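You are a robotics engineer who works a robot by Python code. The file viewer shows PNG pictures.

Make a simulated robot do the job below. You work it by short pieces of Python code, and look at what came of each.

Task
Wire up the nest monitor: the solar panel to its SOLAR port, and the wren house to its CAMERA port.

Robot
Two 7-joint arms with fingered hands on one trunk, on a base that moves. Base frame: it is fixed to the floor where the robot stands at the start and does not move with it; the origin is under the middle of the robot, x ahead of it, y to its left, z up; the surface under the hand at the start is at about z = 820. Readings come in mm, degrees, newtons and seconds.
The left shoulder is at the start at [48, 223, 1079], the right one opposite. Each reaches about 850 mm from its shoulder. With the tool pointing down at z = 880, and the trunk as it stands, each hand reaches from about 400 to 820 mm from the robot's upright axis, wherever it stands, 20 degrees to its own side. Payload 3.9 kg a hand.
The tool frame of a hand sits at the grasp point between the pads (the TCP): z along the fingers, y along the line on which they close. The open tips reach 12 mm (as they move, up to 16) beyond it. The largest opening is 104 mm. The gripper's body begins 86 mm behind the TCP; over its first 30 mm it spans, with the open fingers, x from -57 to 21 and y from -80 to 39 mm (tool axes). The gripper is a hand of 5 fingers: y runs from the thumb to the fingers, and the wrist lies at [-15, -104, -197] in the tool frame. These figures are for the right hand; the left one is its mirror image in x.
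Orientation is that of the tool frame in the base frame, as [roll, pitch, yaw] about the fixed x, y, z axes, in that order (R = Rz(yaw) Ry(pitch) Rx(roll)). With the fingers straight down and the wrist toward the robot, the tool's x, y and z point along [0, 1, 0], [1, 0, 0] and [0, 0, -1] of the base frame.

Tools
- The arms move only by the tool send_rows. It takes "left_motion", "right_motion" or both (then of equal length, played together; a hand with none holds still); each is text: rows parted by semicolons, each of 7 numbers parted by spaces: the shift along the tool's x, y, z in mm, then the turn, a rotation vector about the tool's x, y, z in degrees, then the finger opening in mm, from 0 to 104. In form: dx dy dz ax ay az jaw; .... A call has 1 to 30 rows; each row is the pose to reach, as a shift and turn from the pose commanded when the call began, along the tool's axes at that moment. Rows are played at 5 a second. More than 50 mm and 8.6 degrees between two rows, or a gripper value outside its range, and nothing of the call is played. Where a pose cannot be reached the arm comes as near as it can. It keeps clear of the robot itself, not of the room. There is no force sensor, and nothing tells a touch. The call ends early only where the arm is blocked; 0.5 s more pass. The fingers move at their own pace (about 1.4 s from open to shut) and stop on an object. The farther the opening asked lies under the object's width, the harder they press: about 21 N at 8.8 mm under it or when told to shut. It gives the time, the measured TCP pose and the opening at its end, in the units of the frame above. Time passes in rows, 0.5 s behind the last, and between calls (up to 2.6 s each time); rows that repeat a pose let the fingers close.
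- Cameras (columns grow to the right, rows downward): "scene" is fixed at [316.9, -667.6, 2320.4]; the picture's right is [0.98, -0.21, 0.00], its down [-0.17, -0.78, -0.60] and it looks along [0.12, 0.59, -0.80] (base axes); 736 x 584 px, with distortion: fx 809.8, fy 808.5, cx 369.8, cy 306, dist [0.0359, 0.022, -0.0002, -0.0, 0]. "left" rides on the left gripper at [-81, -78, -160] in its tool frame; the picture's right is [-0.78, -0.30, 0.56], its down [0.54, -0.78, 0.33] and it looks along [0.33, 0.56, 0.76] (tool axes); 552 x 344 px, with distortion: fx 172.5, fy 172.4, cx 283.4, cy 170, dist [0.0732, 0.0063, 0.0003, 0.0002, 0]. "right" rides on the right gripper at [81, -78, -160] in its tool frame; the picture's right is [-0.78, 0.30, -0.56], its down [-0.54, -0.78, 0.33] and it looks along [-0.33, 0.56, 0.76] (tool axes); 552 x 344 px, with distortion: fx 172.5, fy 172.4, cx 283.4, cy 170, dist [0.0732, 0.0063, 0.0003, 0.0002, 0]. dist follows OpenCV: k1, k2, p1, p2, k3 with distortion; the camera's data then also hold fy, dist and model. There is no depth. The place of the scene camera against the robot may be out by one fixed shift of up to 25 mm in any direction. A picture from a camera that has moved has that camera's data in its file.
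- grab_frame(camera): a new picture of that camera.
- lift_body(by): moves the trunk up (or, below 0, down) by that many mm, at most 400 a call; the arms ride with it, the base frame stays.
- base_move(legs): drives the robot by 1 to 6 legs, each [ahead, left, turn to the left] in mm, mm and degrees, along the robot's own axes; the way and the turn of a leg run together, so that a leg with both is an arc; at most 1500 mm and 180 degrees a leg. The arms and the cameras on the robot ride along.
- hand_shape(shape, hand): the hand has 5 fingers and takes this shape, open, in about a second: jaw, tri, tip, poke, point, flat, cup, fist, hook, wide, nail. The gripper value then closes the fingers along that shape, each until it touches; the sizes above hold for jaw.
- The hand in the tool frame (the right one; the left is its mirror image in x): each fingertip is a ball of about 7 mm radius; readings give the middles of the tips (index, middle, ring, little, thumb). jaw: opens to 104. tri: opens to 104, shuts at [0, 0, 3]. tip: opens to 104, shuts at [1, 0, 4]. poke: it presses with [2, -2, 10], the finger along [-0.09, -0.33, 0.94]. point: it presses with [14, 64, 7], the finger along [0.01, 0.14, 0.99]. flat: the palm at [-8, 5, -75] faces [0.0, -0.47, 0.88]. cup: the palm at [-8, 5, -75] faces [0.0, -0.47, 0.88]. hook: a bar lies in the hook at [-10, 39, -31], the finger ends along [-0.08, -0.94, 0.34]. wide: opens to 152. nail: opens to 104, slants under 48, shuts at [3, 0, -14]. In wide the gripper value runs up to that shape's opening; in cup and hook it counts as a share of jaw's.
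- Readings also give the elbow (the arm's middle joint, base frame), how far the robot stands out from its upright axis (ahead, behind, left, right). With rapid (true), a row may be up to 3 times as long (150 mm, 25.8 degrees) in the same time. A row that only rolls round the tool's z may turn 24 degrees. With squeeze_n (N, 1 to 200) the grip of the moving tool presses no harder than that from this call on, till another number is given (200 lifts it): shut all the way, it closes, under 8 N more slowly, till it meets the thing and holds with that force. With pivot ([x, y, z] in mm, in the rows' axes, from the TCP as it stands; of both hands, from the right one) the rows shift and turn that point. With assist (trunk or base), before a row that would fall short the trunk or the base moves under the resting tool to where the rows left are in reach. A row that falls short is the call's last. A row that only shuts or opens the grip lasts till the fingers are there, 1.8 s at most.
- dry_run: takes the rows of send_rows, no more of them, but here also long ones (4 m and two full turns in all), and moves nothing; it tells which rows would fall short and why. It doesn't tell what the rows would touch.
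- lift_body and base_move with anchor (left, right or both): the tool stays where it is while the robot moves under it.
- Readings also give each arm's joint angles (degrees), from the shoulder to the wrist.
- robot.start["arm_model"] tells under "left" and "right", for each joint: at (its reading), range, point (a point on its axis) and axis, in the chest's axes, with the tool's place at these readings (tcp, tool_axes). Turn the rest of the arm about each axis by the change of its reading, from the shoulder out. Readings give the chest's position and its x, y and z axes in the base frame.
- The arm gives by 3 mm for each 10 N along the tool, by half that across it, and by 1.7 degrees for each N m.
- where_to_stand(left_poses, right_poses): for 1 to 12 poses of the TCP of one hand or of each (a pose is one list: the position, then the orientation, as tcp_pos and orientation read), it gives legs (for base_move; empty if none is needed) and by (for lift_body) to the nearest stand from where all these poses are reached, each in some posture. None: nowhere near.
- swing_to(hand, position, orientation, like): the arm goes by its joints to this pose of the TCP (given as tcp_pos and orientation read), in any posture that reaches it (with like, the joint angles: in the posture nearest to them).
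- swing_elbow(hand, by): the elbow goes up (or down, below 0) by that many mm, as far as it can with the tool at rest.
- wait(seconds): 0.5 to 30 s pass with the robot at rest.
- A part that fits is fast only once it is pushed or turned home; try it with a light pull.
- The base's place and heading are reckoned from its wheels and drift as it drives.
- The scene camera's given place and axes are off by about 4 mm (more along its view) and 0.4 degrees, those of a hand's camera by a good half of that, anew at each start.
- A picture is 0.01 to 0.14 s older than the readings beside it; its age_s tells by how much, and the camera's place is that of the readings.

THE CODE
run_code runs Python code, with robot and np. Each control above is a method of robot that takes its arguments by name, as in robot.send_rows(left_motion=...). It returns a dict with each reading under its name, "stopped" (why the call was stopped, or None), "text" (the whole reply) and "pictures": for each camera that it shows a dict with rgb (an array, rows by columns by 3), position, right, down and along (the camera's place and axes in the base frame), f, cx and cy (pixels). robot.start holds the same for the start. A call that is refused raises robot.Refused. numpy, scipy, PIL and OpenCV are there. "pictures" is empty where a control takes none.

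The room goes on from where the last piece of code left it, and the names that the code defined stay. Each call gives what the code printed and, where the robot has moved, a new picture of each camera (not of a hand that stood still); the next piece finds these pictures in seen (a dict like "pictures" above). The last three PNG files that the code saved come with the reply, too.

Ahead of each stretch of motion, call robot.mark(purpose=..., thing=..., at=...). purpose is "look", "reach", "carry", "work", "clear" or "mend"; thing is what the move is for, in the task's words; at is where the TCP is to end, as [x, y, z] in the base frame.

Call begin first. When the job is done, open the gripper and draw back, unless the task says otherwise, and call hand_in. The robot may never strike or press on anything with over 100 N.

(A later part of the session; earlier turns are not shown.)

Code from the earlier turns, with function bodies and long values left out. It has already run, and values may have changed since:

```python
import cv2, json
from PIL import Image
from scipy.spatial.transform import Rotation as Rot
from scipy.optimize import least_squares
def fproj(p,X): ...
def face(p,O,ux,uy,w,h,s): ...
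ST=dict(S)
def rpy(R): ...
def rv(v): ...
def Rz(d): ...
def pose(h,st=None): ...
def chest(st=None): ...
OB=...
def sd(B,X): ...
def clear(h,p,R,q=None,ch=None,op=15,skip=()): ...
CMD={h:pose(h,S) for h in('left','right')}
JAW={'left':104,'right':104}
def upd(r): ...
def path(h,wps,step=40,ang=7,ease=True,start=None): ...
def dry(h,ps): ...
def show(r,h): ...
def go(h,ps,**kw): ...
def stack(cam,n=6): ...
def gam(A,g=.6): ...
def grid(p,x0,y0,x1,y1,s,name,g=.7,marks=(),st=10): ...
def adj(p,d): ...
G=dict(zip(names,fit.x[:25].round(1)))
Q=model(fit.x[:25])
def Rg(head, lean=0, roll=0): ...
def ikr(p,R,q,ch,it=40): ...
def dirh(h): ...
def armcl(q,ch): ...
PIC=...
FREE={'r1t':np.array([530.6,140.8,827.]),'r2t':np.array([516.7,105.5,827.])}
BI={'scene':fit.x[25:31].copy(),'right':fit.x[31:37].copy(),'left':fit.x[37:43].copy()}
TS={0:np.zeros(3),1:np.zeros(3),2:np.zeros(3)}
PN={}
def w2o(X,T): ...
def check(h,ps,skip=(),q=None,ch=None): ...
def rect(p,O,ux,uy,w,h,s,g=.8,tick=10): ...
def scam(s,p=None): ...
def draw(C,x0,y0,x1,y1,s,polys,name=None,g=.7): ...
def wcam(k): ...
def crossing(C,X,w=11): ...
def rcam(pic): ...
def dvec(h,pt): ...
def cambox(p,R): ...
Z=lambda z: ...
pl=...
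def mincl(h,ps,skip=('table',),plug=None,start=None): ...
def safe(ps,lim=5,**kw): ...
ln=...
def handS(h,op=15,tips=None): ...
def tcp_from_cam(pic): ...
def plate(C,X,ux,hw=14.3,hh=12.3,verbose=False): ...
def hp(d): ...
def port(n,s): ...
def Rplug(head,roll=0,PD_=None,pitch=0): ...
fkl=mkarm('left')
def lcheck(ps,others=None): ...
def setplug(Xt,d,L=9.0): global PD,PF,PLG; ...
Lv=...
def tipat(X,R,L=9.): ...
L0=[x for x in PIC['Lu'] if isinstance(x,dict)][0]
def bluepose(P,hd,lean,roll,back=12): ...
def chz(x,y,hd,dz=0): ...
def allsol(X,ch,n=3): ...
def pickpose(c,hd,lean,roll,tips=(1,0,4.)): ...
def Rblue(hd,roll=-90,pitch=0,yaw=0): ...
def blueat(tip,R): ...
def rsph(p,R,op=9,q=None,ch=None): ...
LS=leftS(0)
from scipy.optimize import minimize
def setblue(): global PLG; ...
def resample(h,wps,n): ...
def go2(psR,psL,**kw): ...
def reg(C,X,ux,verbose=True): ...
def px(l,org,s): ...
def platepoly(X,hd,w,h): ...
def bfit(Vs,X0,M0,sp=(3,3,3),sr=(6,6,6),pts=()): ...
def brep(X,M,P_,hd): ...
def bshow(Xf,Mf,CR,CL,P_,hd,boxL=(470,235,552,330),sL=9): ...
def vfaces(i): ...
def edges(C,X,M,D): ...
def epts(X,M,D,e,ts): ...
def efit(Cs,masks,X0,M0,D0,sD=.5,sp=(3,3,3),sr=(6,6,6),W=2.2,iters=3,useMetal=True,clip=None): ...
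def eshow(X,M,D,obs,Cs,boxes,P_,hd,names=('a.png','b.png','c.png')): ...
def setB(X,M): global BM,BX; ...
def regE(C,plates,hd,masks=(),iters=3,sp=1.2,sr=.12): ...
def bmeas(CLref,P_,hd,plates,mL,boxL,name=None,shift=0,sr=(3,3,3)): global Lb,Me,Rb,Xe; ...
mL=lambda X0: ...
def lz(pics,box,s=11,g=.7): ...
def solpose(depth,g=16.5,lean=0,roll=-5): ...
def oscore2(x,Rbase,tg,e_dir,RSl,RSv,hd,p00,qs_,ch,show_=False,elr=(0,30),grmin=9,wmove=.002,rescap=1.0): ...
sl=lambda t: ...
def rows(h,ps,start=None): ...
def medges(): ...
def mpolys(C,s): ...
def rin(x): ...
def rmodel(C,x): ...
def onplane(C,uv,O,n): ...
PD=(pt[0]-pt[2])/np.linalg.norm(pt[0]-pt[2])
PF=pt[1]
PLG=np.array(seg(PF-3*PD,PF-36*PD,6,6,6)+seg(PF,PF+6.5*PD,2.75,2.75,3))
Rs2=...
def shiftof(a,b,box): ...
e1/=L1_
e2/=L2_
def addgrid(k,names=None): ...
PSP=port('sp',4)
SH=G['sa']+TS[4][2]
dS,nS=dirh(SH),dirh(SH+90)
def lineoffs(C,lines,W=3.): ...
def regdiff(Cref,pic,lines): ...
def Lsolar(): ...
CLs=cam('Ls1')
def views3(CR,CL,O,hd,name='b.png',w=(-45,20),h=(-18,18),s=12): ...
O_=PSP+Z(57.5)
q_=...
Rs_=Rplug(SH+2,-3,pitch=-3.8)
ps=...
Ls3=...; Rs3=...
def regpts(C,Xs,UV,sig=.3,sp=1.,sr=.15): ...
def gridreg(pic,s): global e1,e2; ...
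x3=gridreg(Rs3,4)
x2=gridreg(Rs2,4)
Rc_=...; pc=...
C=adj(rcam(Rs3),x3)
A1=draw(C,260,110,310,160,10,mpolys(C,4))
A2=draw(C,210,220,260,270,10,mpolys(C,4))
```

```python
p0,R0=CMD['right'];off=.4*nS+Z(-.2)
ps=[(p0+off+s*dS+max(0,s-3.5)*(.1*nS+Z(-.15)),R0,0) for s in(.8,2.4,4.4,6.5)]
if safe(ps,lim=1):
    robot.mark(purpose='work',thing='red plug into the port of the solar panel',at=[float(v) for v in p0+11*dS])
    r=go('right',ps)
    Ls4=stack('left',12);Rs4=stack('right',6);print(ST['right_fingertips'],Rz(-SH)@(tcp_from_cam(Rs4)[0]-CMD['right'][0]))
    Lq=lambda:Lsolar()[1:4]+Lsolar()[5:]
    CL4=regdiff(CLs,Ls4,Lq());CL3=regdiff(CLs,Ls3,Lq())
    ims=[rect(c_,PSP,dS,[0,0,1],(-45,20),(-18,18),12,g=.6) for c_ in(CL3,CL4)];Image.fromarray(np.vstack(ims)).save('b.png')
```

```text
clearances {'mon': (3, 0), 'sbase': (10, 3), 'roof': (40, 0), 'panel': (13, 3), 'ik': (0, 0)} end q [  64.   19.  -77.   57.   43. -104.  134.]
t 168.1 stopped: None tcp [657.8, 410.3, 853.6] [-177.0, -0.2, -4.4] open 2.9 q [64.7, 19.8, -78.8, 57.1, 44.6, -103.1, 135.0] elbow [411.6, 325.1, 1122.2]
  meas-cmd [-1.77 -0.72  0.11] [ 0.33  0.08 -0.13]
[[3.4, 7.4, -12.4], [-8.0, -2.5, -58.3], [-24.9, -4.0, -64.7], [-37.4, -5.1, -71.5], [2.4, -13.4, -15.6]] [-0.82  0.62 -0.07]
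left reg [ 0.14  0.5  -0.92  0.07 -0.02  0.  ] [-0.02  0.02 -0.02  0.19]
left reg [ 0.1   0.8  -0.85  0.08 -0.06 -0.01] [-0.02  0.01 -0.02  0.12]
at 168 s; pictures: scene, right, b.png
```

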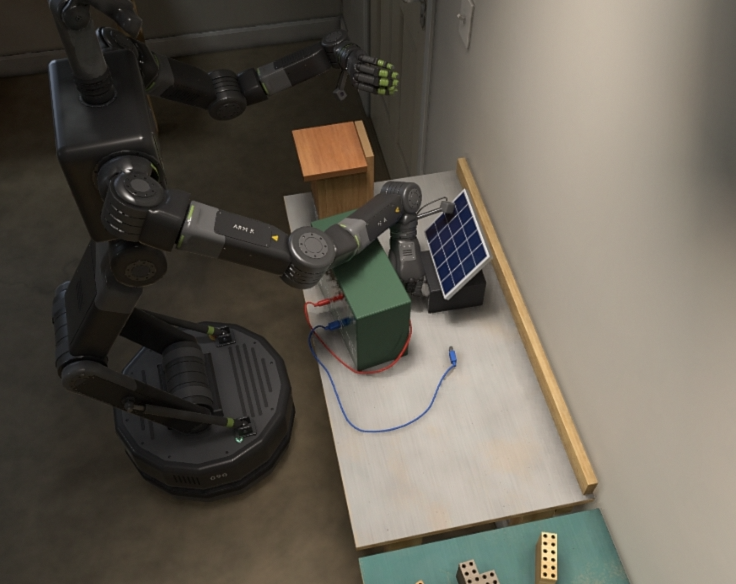

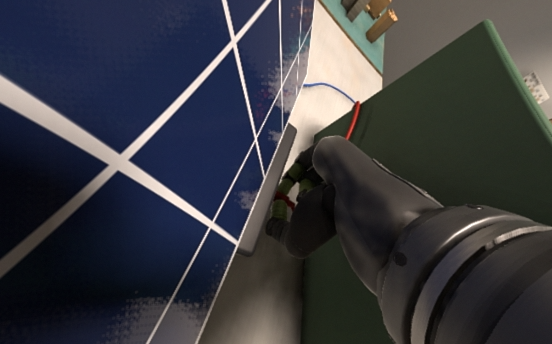

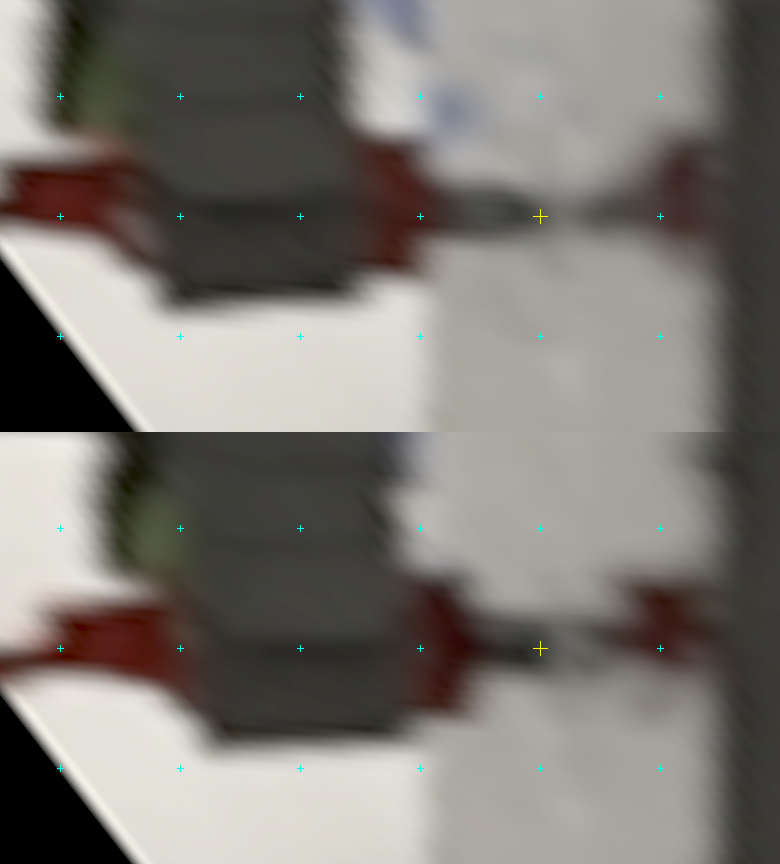

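```python
p0,R0=CMD['right'];pinch=np.array([3.,-2.5,-11.]);P0=p0+R0@pinch
def leaned(Pp,R0,a): R=rv(-nS*a)@R0;return Pp-R@pinch,R
ps=[(*leaned(P0+s*dS+s*(.04*nS+Z(-.04)),R0,a),0) for s,a in((1.5,.3),(3.6,.7),(5.8,1.2),(8,1.6))]
mincl('right',ps);print(cambox(*ps[-1][:2]),dry('right',ps)[:25],rpy(ps[-1][1]))
r=go('right',ps,squeeze_n=21)
Ls5=stack('left',12);Rs5=stack('right',6);print(ST['right_fingertips'],Rz(-SH)@(tcp_from_cam(Rs5)[0]-CMD['right'][0]))
CL5=regdiff(CLs,Ls5,Lq())
ims=[rect(c_,PSP,dS,[0,0,1],(-45,20),(-18,18),12,g=.6) for c_ in(CL4,CL5)];Image.fromarray(np.vstack(ims)).save('b.png')
pc,Rc_=tcp_from_cam(Rs5);print(cambox(pc,Rc_),clear('right',pc,Rc_,np.array(ST['right_joint angles']),chest(),op=8,skip=('table',)))
```

```text
clearances {'mon': (8, 0), 'sbase': (3, 3), 'panel': (12, 2), 'ik': (0, 0)} end q [  65.   19.  -79.   55.   44. -101.  135.]
{'panel': 8.6} every row is in reach
rig [-177.24   -1.91   -4.27]
t 169.4 stopped: None tcp [663.7, 410.3, 851.5] [-177.0, -1.7, -4.4] open 2.8 q [64.7, 19.3, -78.9, 56.0, 43.7, -101.7, 135.3] elbow [412.6, 327.5, 1120.6]
  meas-cmd [-4.19 -0.82 -1.59] [ 0.26  0.19 -0.12]
[[3.4, 7.4, -12.4], [-8.0, -2.5, -58.3], [-24.9, -4.0, -64.7], [-37.4, -5.1, -71.5], [1.4, -13.0, -15.3]] [-4.03 -0.67 -1.01]
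left reg [-0.11  0.46 -1.11  0.06  0.03  0.04] [-0.03  0.03 -0.01  0.23]
{'panel': 10.7} {'mon': (9, 56), 'sbase': (7, 5), 'panel': (14, 49)}
at 169 s; pictures: scene, right, b.png
```

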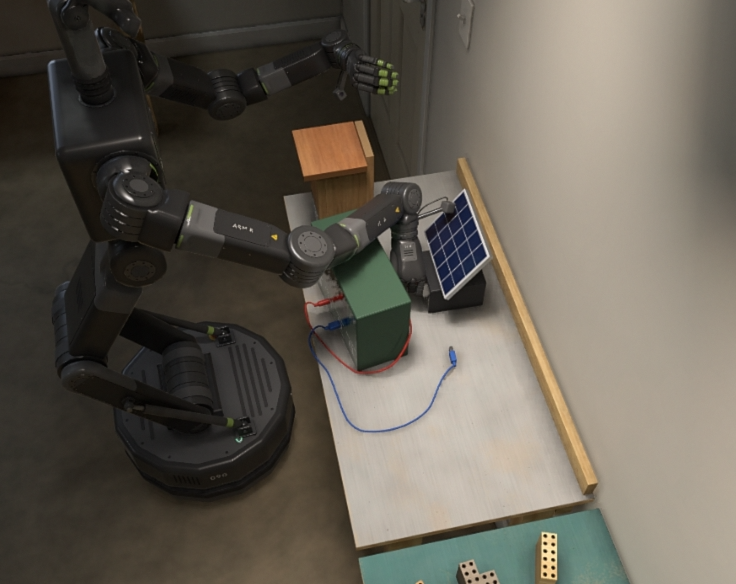

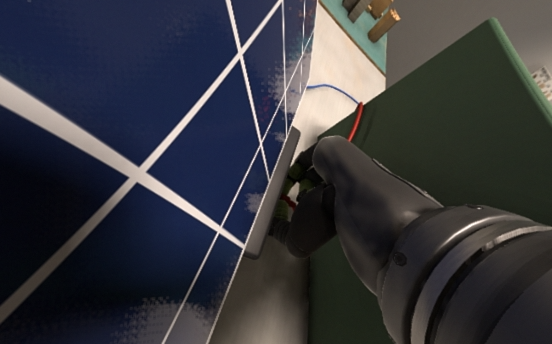

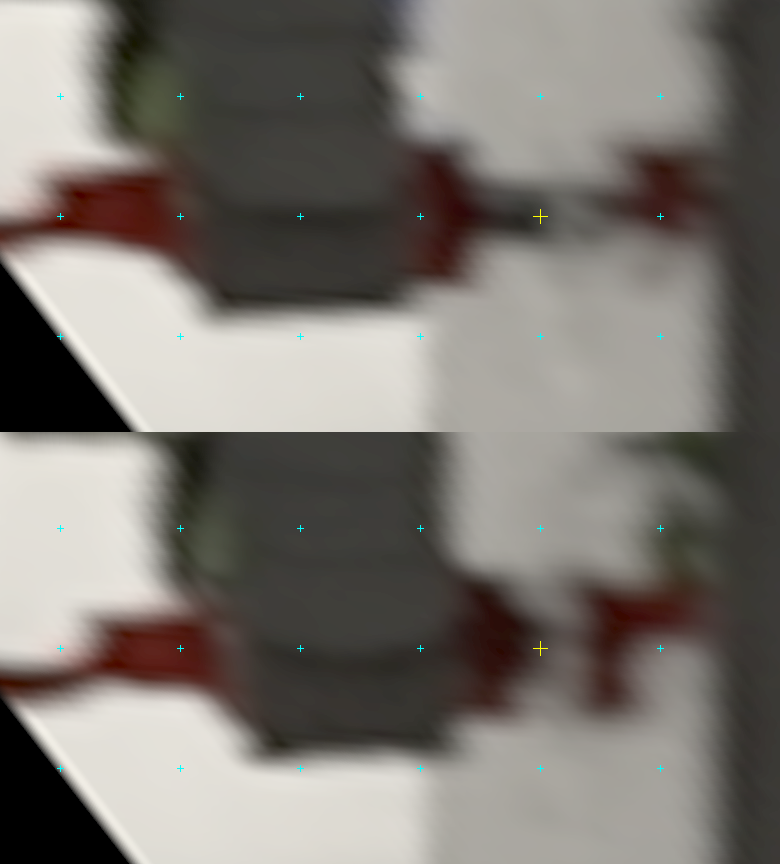

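```python
p0,R0=CMD['right'];P0=p0+R0@pinch
ps=[(*leaned(P0+s*dS+s*(.05*nS+Z(.08)),R0,a),0) for s,a in((2.2,.2),(4.4,.4),(6,.5))]
print(dry('right',ps)[:25])
r=go('right',ps)
Ls6=stack('left',12);Rs6=stack('right',6);print(ST['right_fingertips'],Rz(-SH)@(tcp_from_cam(Rs6)[0]-CMD['right'][0]))
CL6=regdiff(CLs,Ls6,Lq())
ims=[rect(c_,PSP,dS,[0,0,1],(-45,20),(-18,18),12,g=.6) for c_ in(CL5,CL6)];Image.fromarray(np.vstack(ims)).save('b.png')
pc,Rc_=tcp_from_cam(Rs6);print(cambox(pc,Rc_),clear('right',pc,Rc_,np.array(ST['right_joint angles']),chest(),op=8,skip=('table',)))
```

```text
every row is in reach
rig
t 170.3 stopped: None tcp [667.9, 410.3, 853.4] [-177.2, -2.0, -4.8] open 2.8 q [65.0, 18.4, -79.0, 54.1, 43.4, -101.3, 134.8] elbow [415.1, 334.9, 1121.8]
  meas-cmd [-6.09 -0.96 -0.14] [ 0.05  0.4  -0.53]
[[3.4, 7.4, -12.4], [-8.0, -2.5, -58.3], [-24.9, -4.0, -64.7], [-37.4, -5.1, -71.5], [0.3, -12.4, -16.1]] [-6.32 -0.16 -0.44]
left reg [-0.22  0.05 -0.74 -0.04  0.09  0.01] [-0.02  0.02 -0.02  0.13]
{'panel': 8.9} {'mon': (9, 56), 'sbase': (4, 5), 'panel': (12, 49)}
at 170 s; pictures: scene, right, b.png
```

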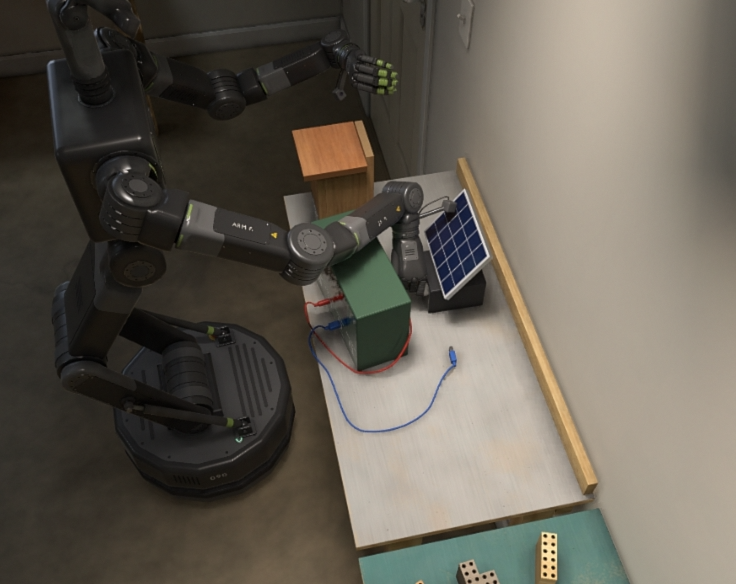

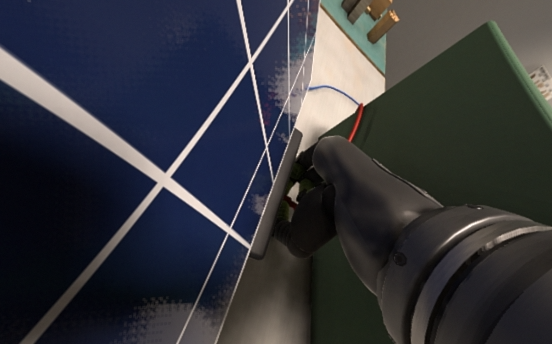

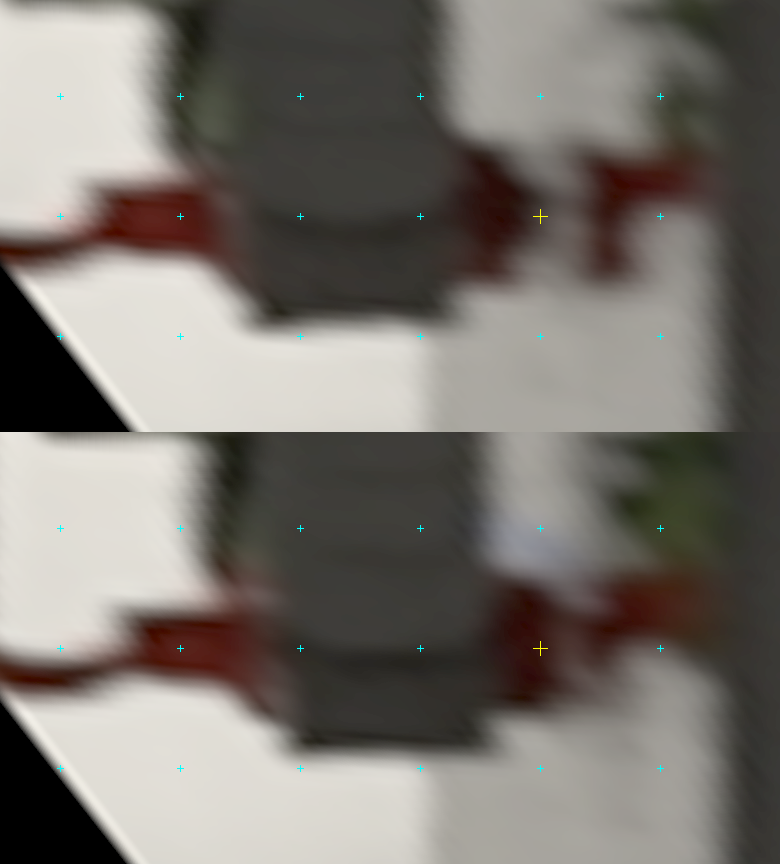

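```python
p0,R0=CMD['right']
v=-10.2*dS-.4*nS+Z(-.7)
robot.mark(purpose='work',thing='red plug in the solar panel, light pull check',at=[float(a) for a in p0+v])
ps=[(p0+v*s,R0,0) for s in(.45,.82,1)]
mincl('right',ps)
r=go('right',ps)
Ls7=stack('left',12);Rs7=stack('right',6);print(ST['right_fingertips'],Rz(-SH)@(tcp_from_cam(Rs7)[0]-CMD['right'][0]))
CL7=regdiff(CLs,Ls7,Lq())
ims=[rect(c_,PSP,dS,[0,0,1],(-45,20),(-18,18),12,g=.6) for c_ in(CL6,CL7)];Image.fromarray(np.vstack(ims)).save('b.png')
S3=stack('scene',16);CS=scam(4,S3)
im=rect(CS,np.array([600,150,823.]),[0,-1,0],[1,0,0],(-280,140),(-220,160),2.7,g=.9,tick=50);Image.fromarray(im).save('a.png')
```

```text
clearances {'mon': (6, 2), 'sbase': (-1, 0), 'panel': (10, 0), 'ik': (0, 0)} end q [  65.   19.  -79.   56.   43. -102.  136.]
t 171.2 stopped: None tcp [666.2, 410.7, 851.9] [-177.1, -2.3, -4.5] open 2.8 q [64.5, 19.8, -78.6, 57.2, 43.1, -102.1, 136.0] elbow [414.3, 327.3, 1121.0]
  meas-cmd [ 2.41 -0.43 -0.94] [ 0.12  0.1  -0.22]
[[4.4, 6.5, -13.8], [-8.0, -2.5, -58.3], [-24.9, -4.0, -64.7], [-37.4, -5.1, -71.5], [2.1, -13.3, -16.7]] [ 0.76 -0.83  0.15]
left reg [ 0.26  0.85 -1.17  0.12 -0.03 -0.05] [-0.02  0.02 -0.02  0.32]
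at 171 s; pictures: scene, b.png, a.png
```

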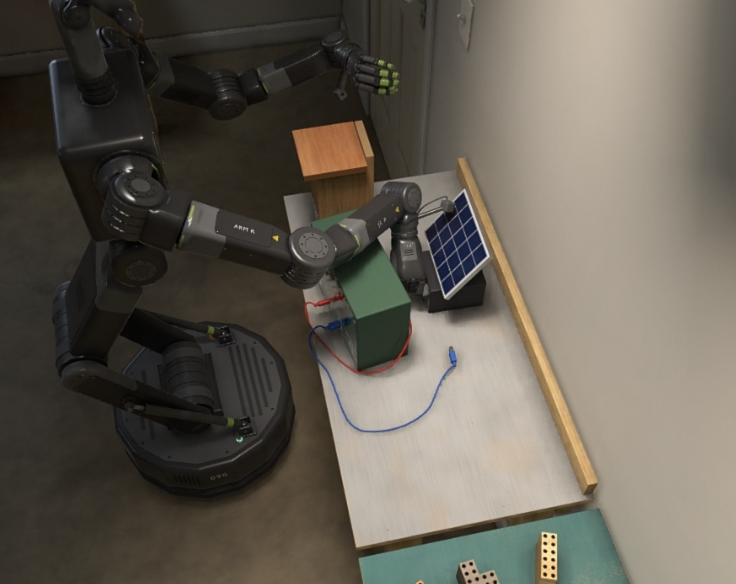

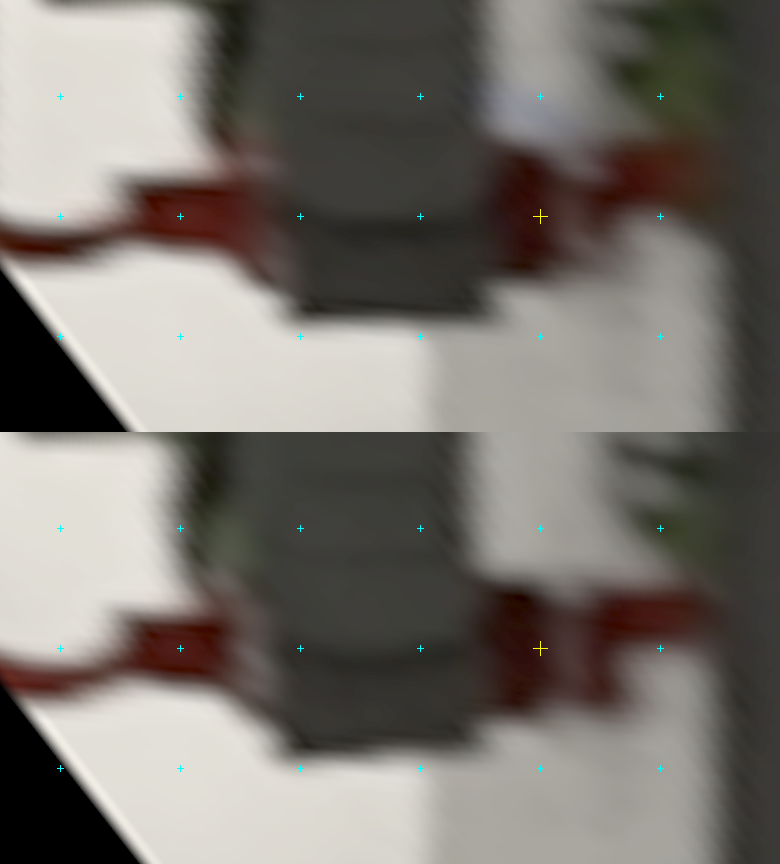

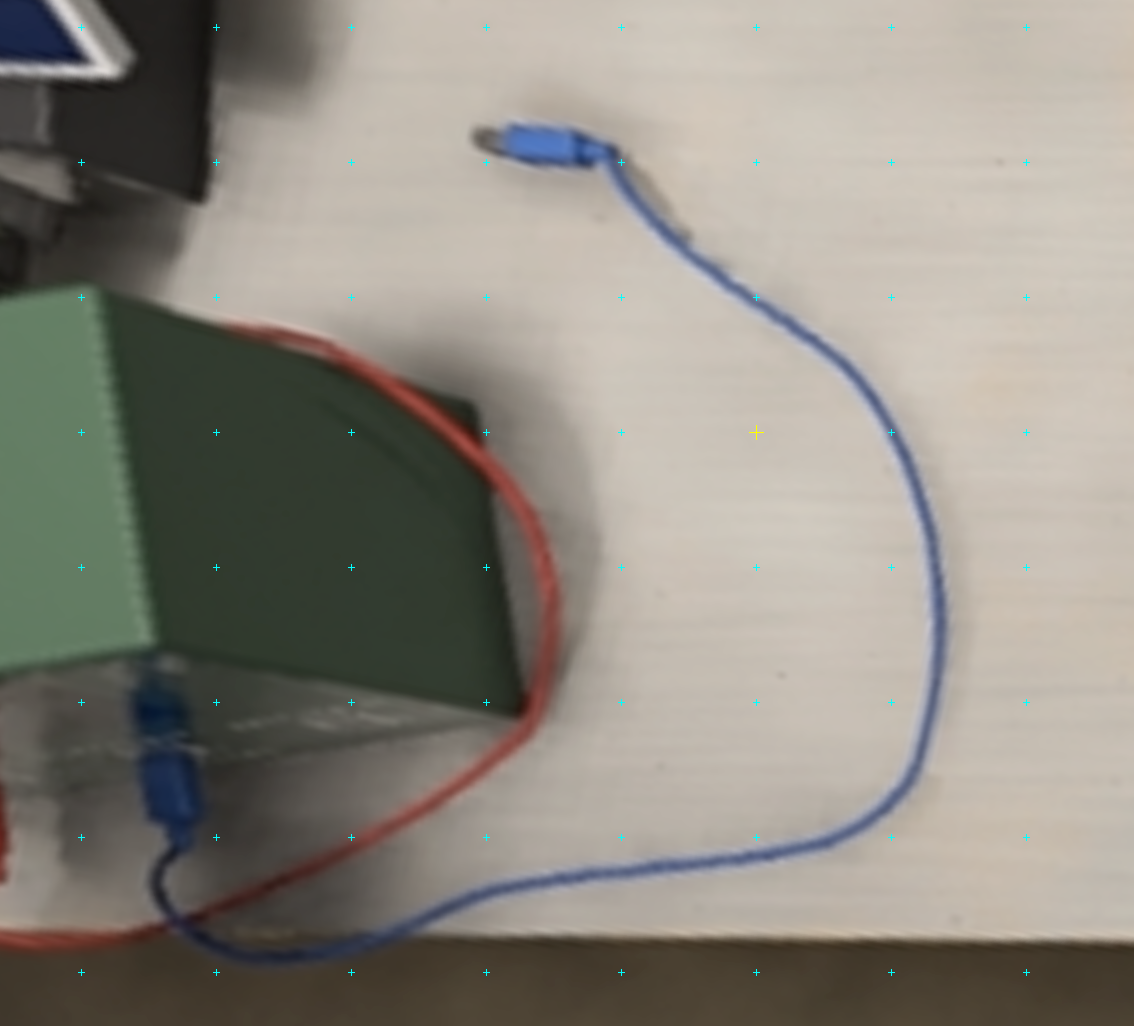

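```python
NAIL=False
PWo=w2o(Q['wbnf']+Rz(G['wa'])@[-1.2,G['wW']/2,42.8],TS[4]);WH=G['wa']+TS[4][2];dW,nW=dirh(WH),dirh(WH+90);print(PWo,WH)
Xw=bluepose(PWo,WH,44,-88,16);print(Xw[0],cambox(*Xw),clear('right',*Xw,op=9))
PB=pickpose([704,223,829.3],83.7,44,0,(.5,0,3.3));print('B',allsol(PB,chest()),clear('right',*PB,op=22))
for st in [(0,700,0),(0,760,0),(0,820,0),(0,880,0),(20,780,-8),(20,820,-8),(40,820,0),(-30,800,0)]:
    print(st,allsol(Xw,chz(*st,0)),allsol(bluepose(PWo,WH,44,-88,60),chz(*st,0)))
Cw=wcam('L1');Pw_=Q['wbnf']+Rz(G['wa'])@[-1.2,G['wW']/2,42.8];uw=Rz(G['wa'])[:,1]
Image.fromarray(rect(Cw,Pw_,-uw,[0,0,1],(-80,80),(-45,60),6,g=.7)).save('a.png')
```

```text
[482.74 669.32 864.18] 0.10049954301106612
[463.24 667.1  864.25] {'mon': 31.0} {'table': (6, 3), 'mon': (34, 49), 'wren': (11, 8)}
B [(-2, [54, 41, -72, 18, 155, -51, -42])] {'table': (0, 8)}
(0, 700, 0) [(19, [0, 8, -18, 105, 31, -56, 148]), (39, [53, 41, -98, 105, 4, -30, -119])] [(13, [-7, 8, -18, 112, 29, -56, 149]), (32, [49, 43, -98, 112, -3, -35, -116])]
(0, 760, 0) [(28, [-1, 15, -14, 106, 41, -56, 144]), (38, [50, 50, -93, 106, 9, -22, -127])] [(27, [-9, 16, -13, 113, 39, -55, 145]), (31, [45, 53, -93, 113, 0, -26, -122])]
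(0, 820, 0) [(32, [-2, 23, -9, 105, 52, -54, 140]), (33, [48, 58, -90, 105, 19, -14, -139])] [(32, [-10, 24, -8, 112, 51, -53, 140]), (32, [41, 61, -87, 112, 6, -17, -130])]
(0, 880, 0) [(39, [-3, 30, -5, 102, 63, -53, 133]), (10, [50, 64, -94, 102, 43, -5, -162])] [(35, [-12, 32, -3, 109, 63, -51, 134]), (27, [38, 69, -84, 109, 21, -7, -145])]
(20, 780, -8) [(32, [2, 15, -18, 104, 44, -58, 140]), (34, [53, 45, -97, 104, 18, -19, -138])] [(31, [-5, 17, -17, 111, 43, -57, 141]), (33, [48, 49, -95, 111, 9, -23, -133])]
(20, 820, -8) [(35, [2, 19, -15, 103, 51, -57, 137]), (23, [53, 50, -96, 103, 28, -14, -149])] [(34, [-5, 22, -14, 110, 51, -56, 138]), (30, [47, 55, -93, 110, 16, -17, -142])]
(40, 820, 0) [(32, [-9, 24, -8, 111, 51, -53, 140]), (33, [41, 61, -88, 111, 7, -17, -131])] [(26, [-18, 25, -6, 118, 50, -51, 140]), (26, [34, 65, -86, 118, -5, -19, -122])]
(-30, 800, 0) [(32, [4, 19, -12, 100, 49, -55, 140]), (32, [52, 52, -93, 100, 23, -15, -140])] [(30, [-4, 21, -10, 108, 48, -55, 142]), (36, [46, 56, -90, 108, 11, -18, -132])]
at 171 s; pictures: a.png
```

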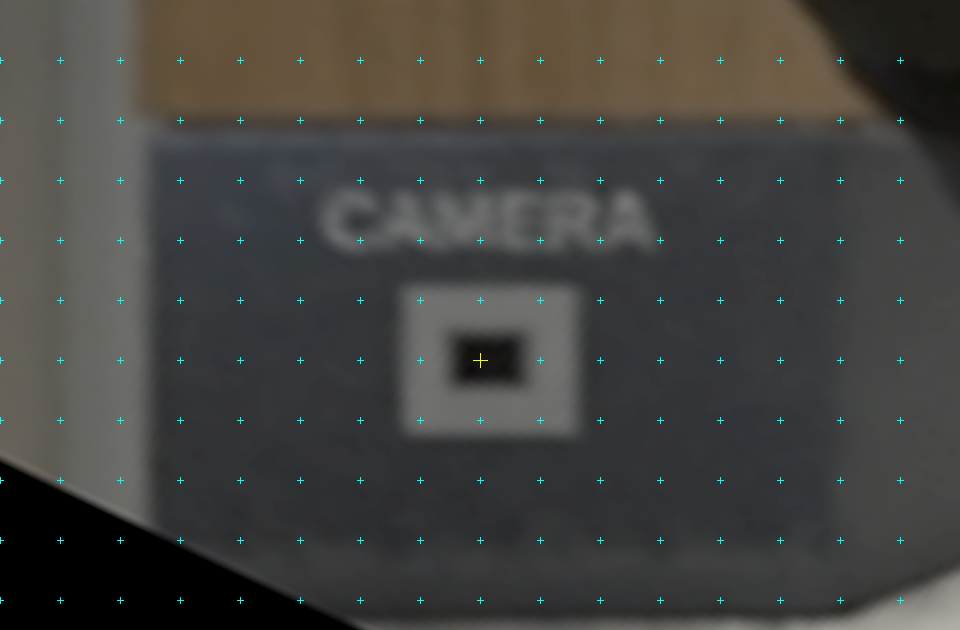

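```python
stand=(5,830,0);DZ=-60;ch=chz(*stand,DZ)
Xw=bluepose(PWo,WH,44,-88,16+15);qs,_=ikr(*Xw,[-2,23,-9,105,52,-54,140],ch);print(qs,allsol(PB,chz(*ST['robot x, y, heading'],DZ)))
RS=rsph(*Xw,op=9,q=qs,ch=ch);RSl=np.vstack([RS,rsph(*bluepose(PWo,WH,44,-88,16),op=9)])
tg=np.array([PWo,PWo-14*dW,PWo-50*dW,PWo+Z(13),PWo-Z(13),PWo+15*nW,PWo-15*nW])
b0=np.array(ST['robot x, y, heading'])
def ride(p,R,t):  # pose at a share t of the drive (1: at the new stand)
    M=Rz((b0[2]-stand[2])*(1-t));o=np.r_[b0[:2]+(np.array(stand[:2])-b0[:2])*t,0];return o+M@(p-[stand[0],stand[1],0]),M@R
def ridecl(q):
    p,R,J,_=fkl(q,ch);m=999
    for t in(0,.35,.7):
        pp,RR=ride(p,R,t);X=pp+LS[:,:3]@RR.T;m=min(m,min((sd(OB[k],X)-LS[:,3]).min() for k in('wren','roof','mon')))
    return m
qL=np.array([35,12,-41,107,98,-44,-88.])
args=(None,tg,nW,RSl,RS,WH,None,qL,ch,False,(30,50),15,.006,1.1,3)
f_=lambda q:oscore2(q,*args)+max(0,40-ridecl(q))*.4
sol3=[]
for q in [qL,qL+[5,-10,10,0,0,0,0],qL+[10,10,0,-10,10,-10,-20],np.array([25,5,-35,108,89,-47,-91.])]:
    for it in range(3):
        o=minimize(f_,q,method='Nelder-Mead',options=dict(maxfev=600,initial_simplex=q+np.vstack([np.zeros(7),np.eye(7)*8])));q=o.x
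    sol3.append((o.fun,q));print(round(o.fun,2),round(ridecl(q)),end=' ');oscore2(q,*args[:9],True)
```

```text
[ -3.81  26.67  -5.74 116.81  51.98 -61.72 147.66] [(22, [45, 51, -45, 42, 123, -48, -20])]
-4.69 40 [ 262.  678. 1018.] [114.  17.   6.] cam [ 166.  846. 1036.] res 0.7 vis 8 cl 123 80 50 occ 2 90 el 25 graze 52 [ 30.  27. -68. 122.  96.  -4. -38.] 22 156
-10.67 40 [ 429.  770. 1146.] [133. -50.  -6.] cam [ 357.  948. 1117.] res 1.1 vis 16 cl 68 243 164 occ 10 44 el 40 graze 18 [ 46.  17. -27. 108.  99. -64. -84.] 36 55
-10.73 40 [ 418.  731. 1140.] [147. -55. -21.] cam [ 358.  916. 1126.] res 1.18 vis 15 cl 62 206 191 occ 9 43 el 43 graze 19 [ 56.  19. -41. 107.  98. -58. -85.] 37 46
-10.6 40 [ 328.  725. 1104.] [142. -60. -17.] cam [ 271.  909. 1074.] res 1.1 vis 14 cl 111 161 126 occ 7 65 el 33 graze 34 [ 37.  17. -37. 126.  83. -59. -81.] 18 67
at 171 s; pictures: none, as the robot has not moved
```

```python
NAIL=True
p0,R0=CMD['right'];n0=p0+1.2*dS
psA=[(n0,R0,19),(n0,R0,22),(n0-1*dS+Z(9),R0,22),(n0-2*dS+Z(28),R0,22),(n0-2*dS+Z(58),R0,24),(n0+Z(92)-5*nS,R0,26)]
if safe(psA,lim=2):
    robot.mark(purpose='clear',thing='red plug in the solar panel',at=[float(v) for v in psA[-1][0]])
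    r=go('right',psA)
    Ls8=stack('left',14);CL8=regdiff(CLs,Ls8,Lq())
    ims=[rect(c_,PSP,dS,[0,0,1],(-45,20),(-18,18),12,g=.6) for c_ in(CL7,CL8)];Image.fromarray(np.vstack(ims)).save('b.png')
```

```text
clearances {'mon': (6, 0), 'sbase': (7, 0), 'panel': (16, 0), 'ik': (0, 0)} end q [  71.   24.  -76.   68.   47. -113.  135.]
t 173.8 stopped: None tcp [665.4, 404.0, 945.0] [-177.1, -2.1, -4.6] open 25.3 q [71.4, 24.6, -75.9, 67.5, 47.0, -112.8, 135.2] elbow [421.1, 302.6, 1157.4]
  meas-cmd [ 0.55 -2.1   0.16] [ 0.14  0.3  -0.33]
left reg [ 0.23  0.41 -0.79  0.09 -0.02 -0.01] [-0.02  0.02 -0.02 -0.03]
at 174 s; pictures: scene, right, b.png
```

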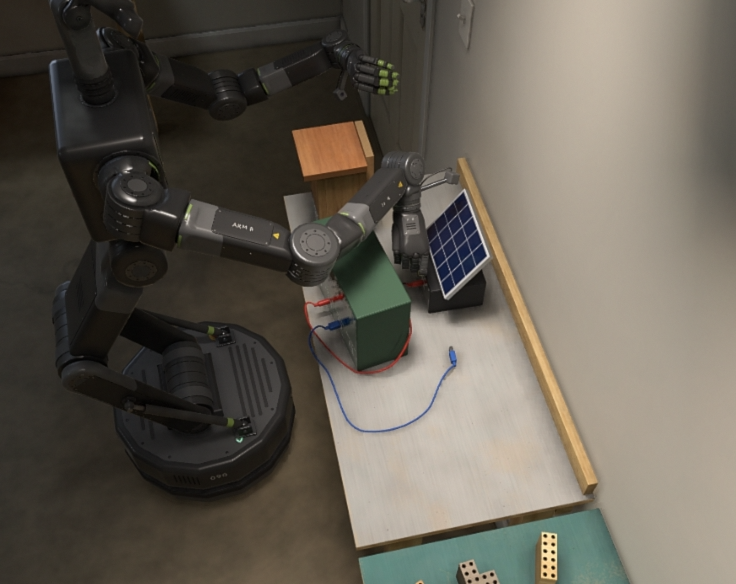

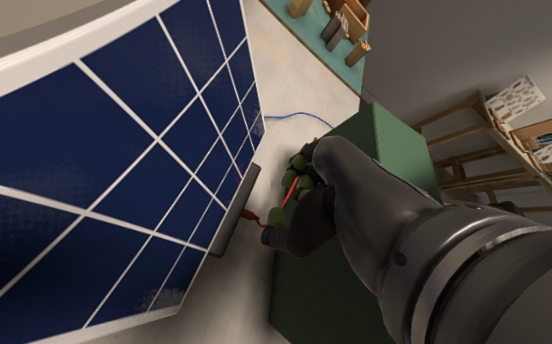

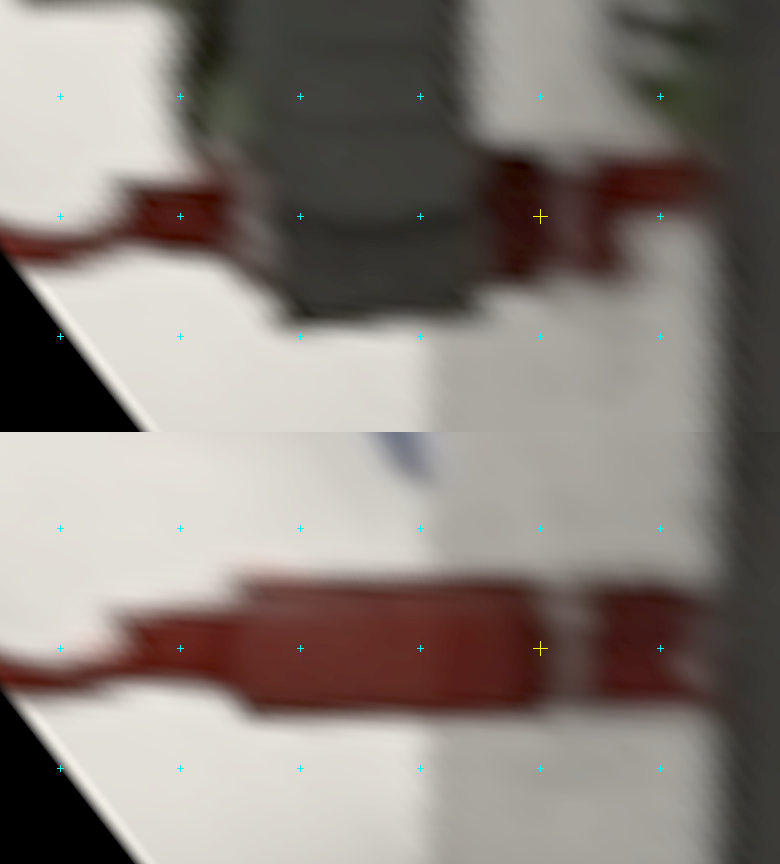

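```python
def prof(C,O,hd,zr,w=(-45,20),s=10,fn=lambda A:A.mean(2)):
    A=face(C,O,dirh(hd),[0,0,1],w,zr,s).astype(float);return np.arange(A.shape[1])/s+w[0],fn((A/255)**2.2).mean(0)
import matplotlib;matplotlib.use('Agg');import matplotlib.pyplot as plt
fig,ax=plt.subplots(2,1,figsize=(11,9))
Lu_=adj(L0,BI['left']+PN['Lu']);Lf=dict(Lu_);Lf['rgb']=Lv['rgb']
PS3=port('mp2',3);MH3=G['ma']+TS[3][2]
pl=lambda n:np.array(platepoly(port(n,3),MH3,28.4,24.4))
ln=[(pl('mp3')[1],pl('mp3')[0]*.6+pl('mp3')[1]*.4),(pl('mp3')[1]*.8+pl('mp3')[2]*.2,pl('mp3')[1]*.2+pl('mp3')[2]*.8)]
try: Lf=regdiff(Lu_,Lv,ln)
except Exception as e: print(e)
for a,(Cr,Cf,O,hd) in zip(ax,((Lu_,Lf,PS3,MH3),(CLs,CL8,PSP,SH))):
    for C_,zr,lb in((Cr,(4,8),'ref plate'),(Cf,(-5.2,-3.8),'low edge'),(Cf,(3.8,5.2),'top edge'),(Cf,(-1,1),'axis')):
        t,p=prof(C_,O,hd,zr,fn=lambda A:A[...,1]);a.plot(t,p**.4545,label=lb)
    a.grid();a.legend();a.set_xticks(range(-45,21,5))
plt.tight_layout();plt.savefig('a.png',dpi=90)
```

```text
Traceback (most recent call last):
  File "code177", line 3, in <module>
    import matplotlib;matplotlib.use('Agg');import matplotlib.pyplot as plt
    ^^^^^^^^^^^^^^^^^
ModuleNotFoundError: No module named 'matplotlib'
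at 174 s; pictures: none, as the robot has not moved
```

```python
Lu_=adj(L0,BI['left']+PN['Lu']);Lf=dict(Lu_);Lf['rgb']=Lv['rgb']
PS3=port('mp2',3);MH3=G['ma']+TS[3][2]
pl=lambda n:np.array(platepoly(port(n,3),MH3,28.4,24.4))
ln=[(pl('mp3')[1]*.9+pl('mp3')[0]*.1,pl('mp3')[0]*.4+pl('mp3')[1]*.6),(pl('mp3')[1]*.8+pl('mp3')[2]*.2,pl('mp3')[1]*.3+pl('mp3')[2]*.7)]
Lf=regdiff(Lu_,Lv,ln)
ims=[]
for Cr,Cf,O,hd in((Lu_,Lf,PS3,MH3),(CLs,CL8,PSP,SH)):
    Xp=plate(Cr,O,dirh(hd+90));v=O-Cr['position'];v/=np.linalg.norm(v);e=O-Xp;e-=v*(e@v);Cf=dict(Cf);Cf['position']=Cf['position']+e;print('plate shift',Rz(-hd)@e)
    A=rect(Cf,O,dirh(hd),[0,0,1],(-42,12),(-12,12),18,g=.6,tick=100);c=Cf['position']
    def app(X): n=dirh(hd+90);t=((O-c)@n)/((X-c)@n);Y=c+(X-c)*t[:,None]-O;return np.c_[(Y@dirh(hd)+42)*18,(12-Y[:,2])*18]
    t=np.linspace(0,2*np.pi,40)[:,None];ring=np.cos(t)*dirh(hd+90)+np.sin(t)*Z(1)
    for s0,s1,r0,r1 in((-24.7,0,5.9,5.9),(-34.7,-24.7,3.2,4)):
        cv2.polylines(A,[cv2.convexHull(app(np.vstack([O+dirh(hd)*s0+ring*r0,O+dirh(hd)*s1+ring*r1])).astype(np.int32))],True,(0,255,255),1,cv2.LINE_AA)
    cv2.polylines(A,[app(np.array(platepoly(O,hd,28.4,24.4))).astype(np.int32)],True,(255,255,0),1,cv2.LINE_AA);ims.append(A)
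Image.fromarray(np.vstack(ims)).save('a.png')
```

```text
left reg [ 0.08  0.12 -0.17  0.01  0.01 -0.  ] [-0.  0.]
plate shift [-0.09 -0.04  0.13]
plate shift [-0.24 -0.07  0.07]
at 174 s; pictures: a.png
```

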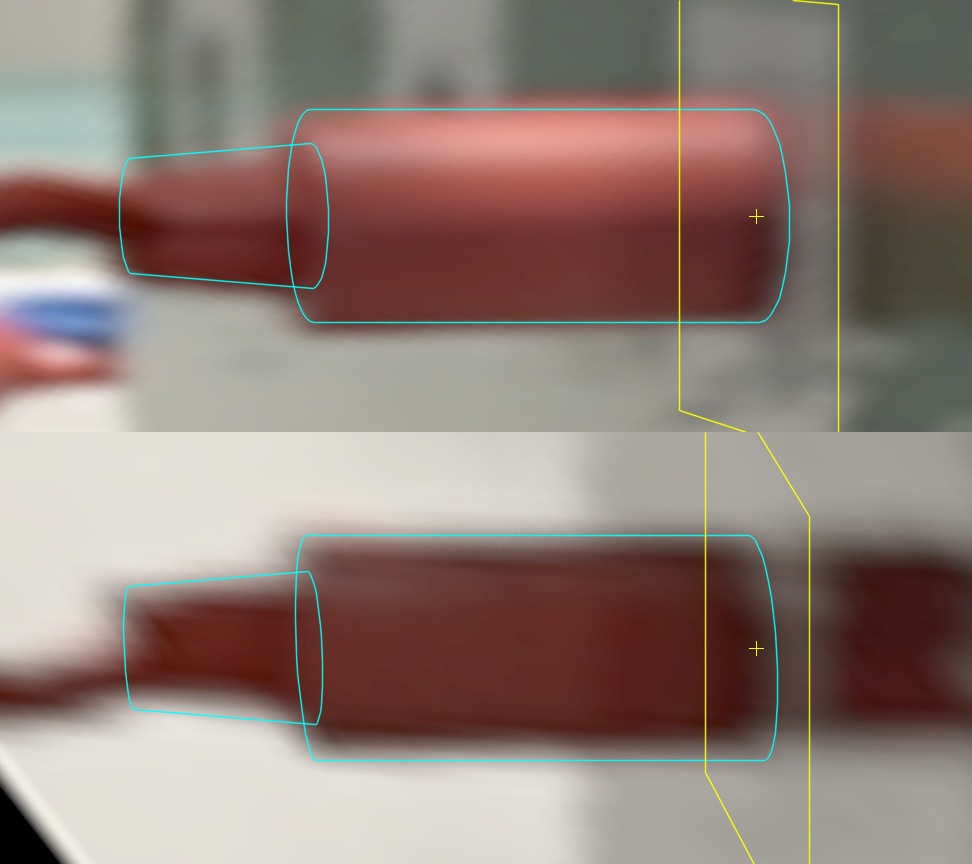

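```python
RB=Rg(83.7,44,0);pBpre=PB[0]+np.array([-2,-14,42+60.])
psR=path('right',[([672,345,975],Rg(12,2,-2),30),([690,260,965],Rg(50,20,0),50),(pBpre,RB,90)],step=40,ang=7.5)
n=len(psR);print(n);ok=safe(psR,lim=5);check('right',psR[1::2],skip=('table',))
qo=sol3[1][1];pO,RO,_,_=fkl(qo,ch);pO0,RO0=ride(pO,RO,0);pO0=pO0-Z(DZ);print(pO0,rpy(RO0))
pL,RL=CMD['left'];sl=lambda t:Rot.from_rotvec(Rot.from_matrix(RO0@RL.T).as_rotvec()*t).as_matrix()@RL
psL=resample('left',[([670,755,1205],sl(.2),0),([590,675,1228],sl(.6),0),(pO0,RO0,0)],n)
okL=lcheck(psL)
q=np.array(ST['right_joint angles']);dm=[]
for (p,R,j),(pl_,Rl_,_) in zip(psR,psL):
    q,e=ikr(p,R,q,chest());A=rsph(p,R,j,q,chest());B_=np.c_[pl_+LS[:,:3]@Rl_.T,LS[:,3]];dm.append(round((np.linalg.norm(A[:,None,:3]-B_[None,:,:3],axis=2)-A[:,3,None]-B_[None,:,3]).min()))
print(dm,ok,okL,max(np.linalg.norm(a[0]-b[0]) for a,b in zip(psL,psL[1:])),max(Rot.from_matrix(a[1]@b[1].T).magnitude()*57.3 for a,b in zip(psL,psL[1:])))
```

```text
15
clearances {'mon': (12, 9), 'ik': (0, 0), 'panel': (39, 4)} end q [ 52.  57. -58.  47. 131. -47. -18.]
[669.77 361.21 970.65] 29 [  74.   33.  -77.   76.   46. -109.  124.] 0.0 258 {'mon': (22, 30)}
[676.18 321.25 974.32] 33 [ 73.  44. -78.  85.  44. -97. 114.] 0.0 278 {'mon': (24, 32), 'panel': (40, 0)}
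[682.75 290.94 971.12] 40 [ 71.  54. -78.  91.  42. -81. 105.] 0.0 288 {'mon': (25, 28)}
[688.68 265.91 966.34] 48 [ 67.  62. -77.  92.  43. -62.  95.] 0.0 301 {'mon': (20, 13)}
[693.53 243.66 959.69] 58 [ 65.  67. -77.  86.  57. -41.  76.] 0.0 318 {'mon': (15, 13)}
[697.78 224.11 948.87] 72 [ 62.  67. -76.  73.  98. -28.  31.] 0.0 319 {'mon': (36, 9)}
[701.09 209.14 936.26] 87 [ 53.  60. -61.  53. 129. -42. -12.] 0.0 303 {}
[ 521.42  590.48 1205.84] [132.8  -50.32  -2.28]
{'wren': (71, 0), 'roof': (79, 0), 'ik': (0, 0)} [ 49.  22. -33. 108. 104. -57. -85.]
every row is in reach
left fingertips at the last pose, as now bent (base frame): [[517.0, 589.0, 1199.0], [530.0, 588.0, 1213.0], [537.0, 589.0, 1228.0], [540.0, 595.0, 1247.0], [514.0, 587.0, 1212.0
[212, 243, 269, 297, 317, 329, 331, 335, 342, 354, 369, 384, 402, 418, 423] True True 25.86602763341869 3.328420116168753
at 174 s; pictures: scene
```

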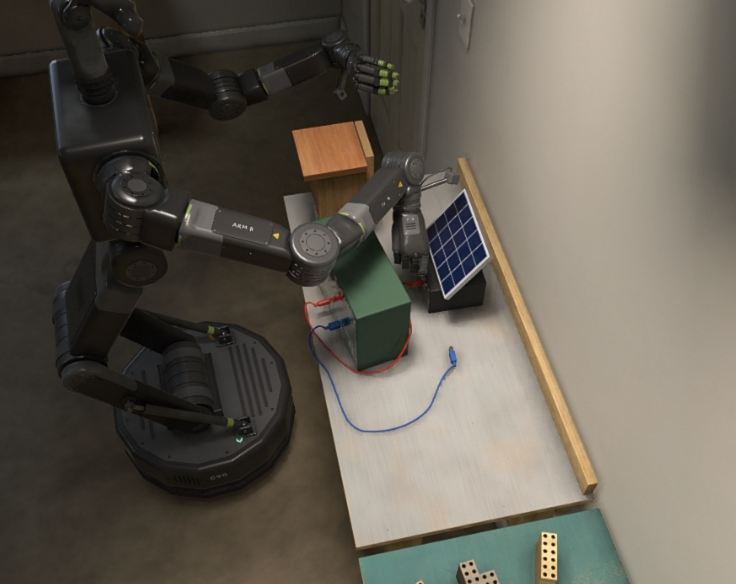

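```python
psR=path('right',[([673,345,978],Rg(12,2,-2),26),([698,258,970],Rg(50,20,0),40),(pBpre,RB,85)],step=40,ang=7.5)
psL=resample('left',[([670,755,1205],sl(.2),0),([590,675,1228],sl(.6),0),(pO0,RO0,0)],len(psR))
if safe(psR,lim=10) and lcheck(psL):
    robot.mark(purpose='reach',thing='free blue plug of the camera cable',at=[float(v) for v in PB[0]])
    r=go2(psR,psL)
    r=upd(robot.hand_shape(shape='tip',hand='right'));NAIL=False;JAW['right']=r['right_opening'];show(r,'right')
    for h in('left','right'):
        p,R=pose(h);s=LS if h=='left' else handS('right',104);X=p+Z(DZ)+s[:,:3]@R.T;print(h,{k:round(float((sd(Bx,X)-s[:,3]).min())) for k,Bx in OB.items()})
```

```text
clearances {'mon': (13, 0), 'ik': (0, 0), 'panel': (40, 4)} end q [ 52.  57. -57.  47. 131. -47. -17.]
{'wren': (71, 0), 'roof': (79, 0), 'ik': (0, 0)} [ 49.  22. -33. 108. 104. -57. -85.]
every row is in reach
left fingertips at the last pose, as now bent (base frame): [[517.0, 589.0, 1199.0], [530.0, 588.0, 1213.0], [537.0, 589.0, 1228.0], [540.0, 595.0, 1247.0], [514.0, 587.0, 1212.0
t 178.0 stopped: None tcp [702.3, 207.4, 932.2] [-179.8, -44.2, 83.6] open 84.9 q [51.5, 56.5, -55.9, 45.9, 129.7, -47.9, -17.4] elbow [299.8, 147.1, 1138.3]
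  meas-cmd [ 0.59  1.04 -1.13] [0.21 0.12 0.04]
t 178.0 stopped: None tcp [522.9, 591.7, 1205.6] [132.5, -50.4, -1.9] open 0.0 q [48.6, 22.0, -32.5, 107.7, 104.0, -57.8, -85.4] elbow [324.9, 973.8, 1063.9]
  meas-cmd [ 1.48  1.22 -0.24] [-0.2  -0.08  0.14]
t 178.9 stopped: None tcp [702.4, 207.3, 932.4] [-179.8, -44.2, 83.6] open 95.9 q [51.6, 56.5, -55.9, 45.9, 129.7, -47.9, -17.3] elbow [296.3, 146.7, 1142.8]
  meas-cmd [ 0.69  0.94 -0.93] [0.21 0.12 0.04]
left {'table': 279, 'mon': 136, 'sbase': 305, 'wren': 45, 'roof': 39, 'wall': 312, 'panel': 278}
right {'table': 42, 'mon': 44, 'sbase': 138, 'wren': 388, 'roof': 417, 'wall': 96, 'panel': 120}
at 179 s; pictures: scene, right, left
```

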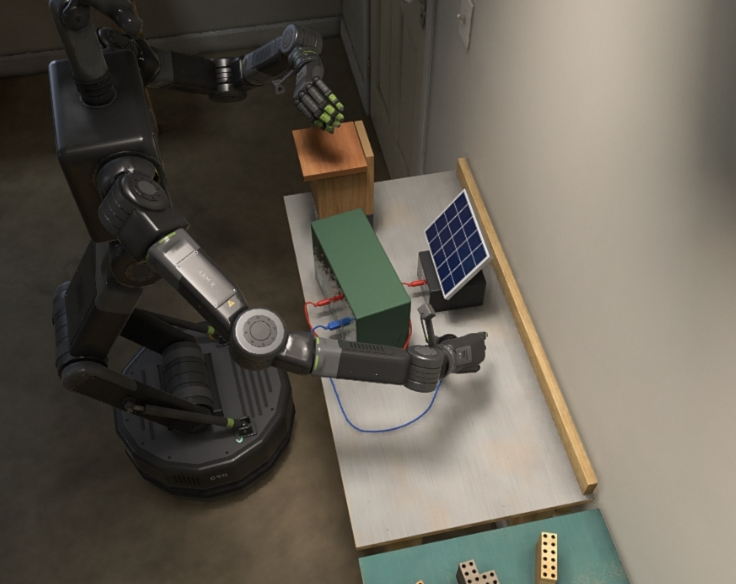

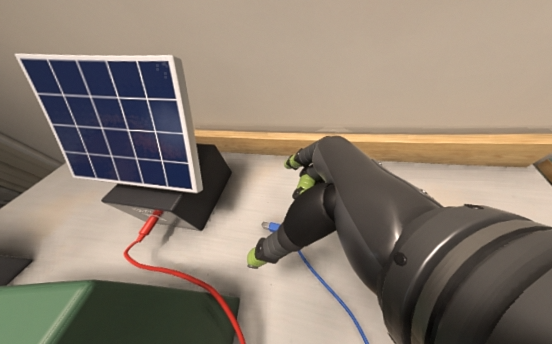

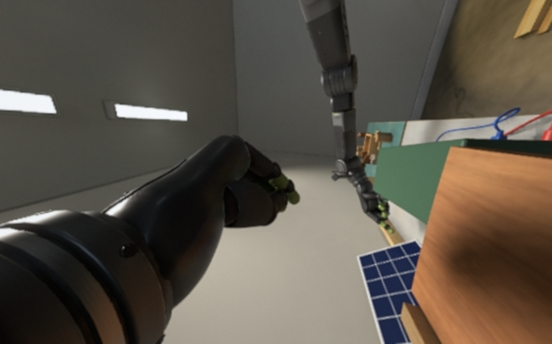

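```python
r=upd(robot.lift_body(by=DZ));show(r,'right');show(r,'left');print(r['chest position'],r['trunk travel left (down, up)'])
Rc1=stack('right',10);pc,Rc_=tcp_from_cam(Rc1);pm,Rm_=pose('right');print(pc,pm,rpy(Rc_))
CMD['right']=((pc+pm)/2,Rc_);CMD['left']=pose('left')
C=rcam(Rc1)
Image.fromarray(rect(C,np.array([705,226,828.]),dirh(84),dirh(174),(-60,40),(-40,45),9,g=.8)).save('a.png')
```

```text
t 182.4 stopped: None tcp [702.0, 205.7, 871.4] [-179.8, -44.2, 83.5] open 94.8 q [38.8, 47.0, -13.0, 49.3, 93.8, -60.8, -9.2] elbow [296.9, 173.9, 1022.6]
  meas-cmd [  0.29  -0.66 -61.93] [ 0.21  0.12 -0.06]
t 182.4 stopped: None tcp [520.7, 591.5, 1146.0] [132.8, -50.3, -2.2] open 0.0 q [47.0, 17.1, -26.7, 109.4, 98.5, -63.8, -82.2] elbow [328.3, 948.5, 984.9]
  meas-cmd [ -0.72   1.02 -59.84] [-0.    0.02  0.08]
[76.0, 618.0, 1191.9] [-307.0, 84.0]
[702.36 205.94 873.77] [702.  205.7 871.4] [-179.72  -44.29   83.7 ]
at 184 s; pictures: scene, right, left, a.png
```

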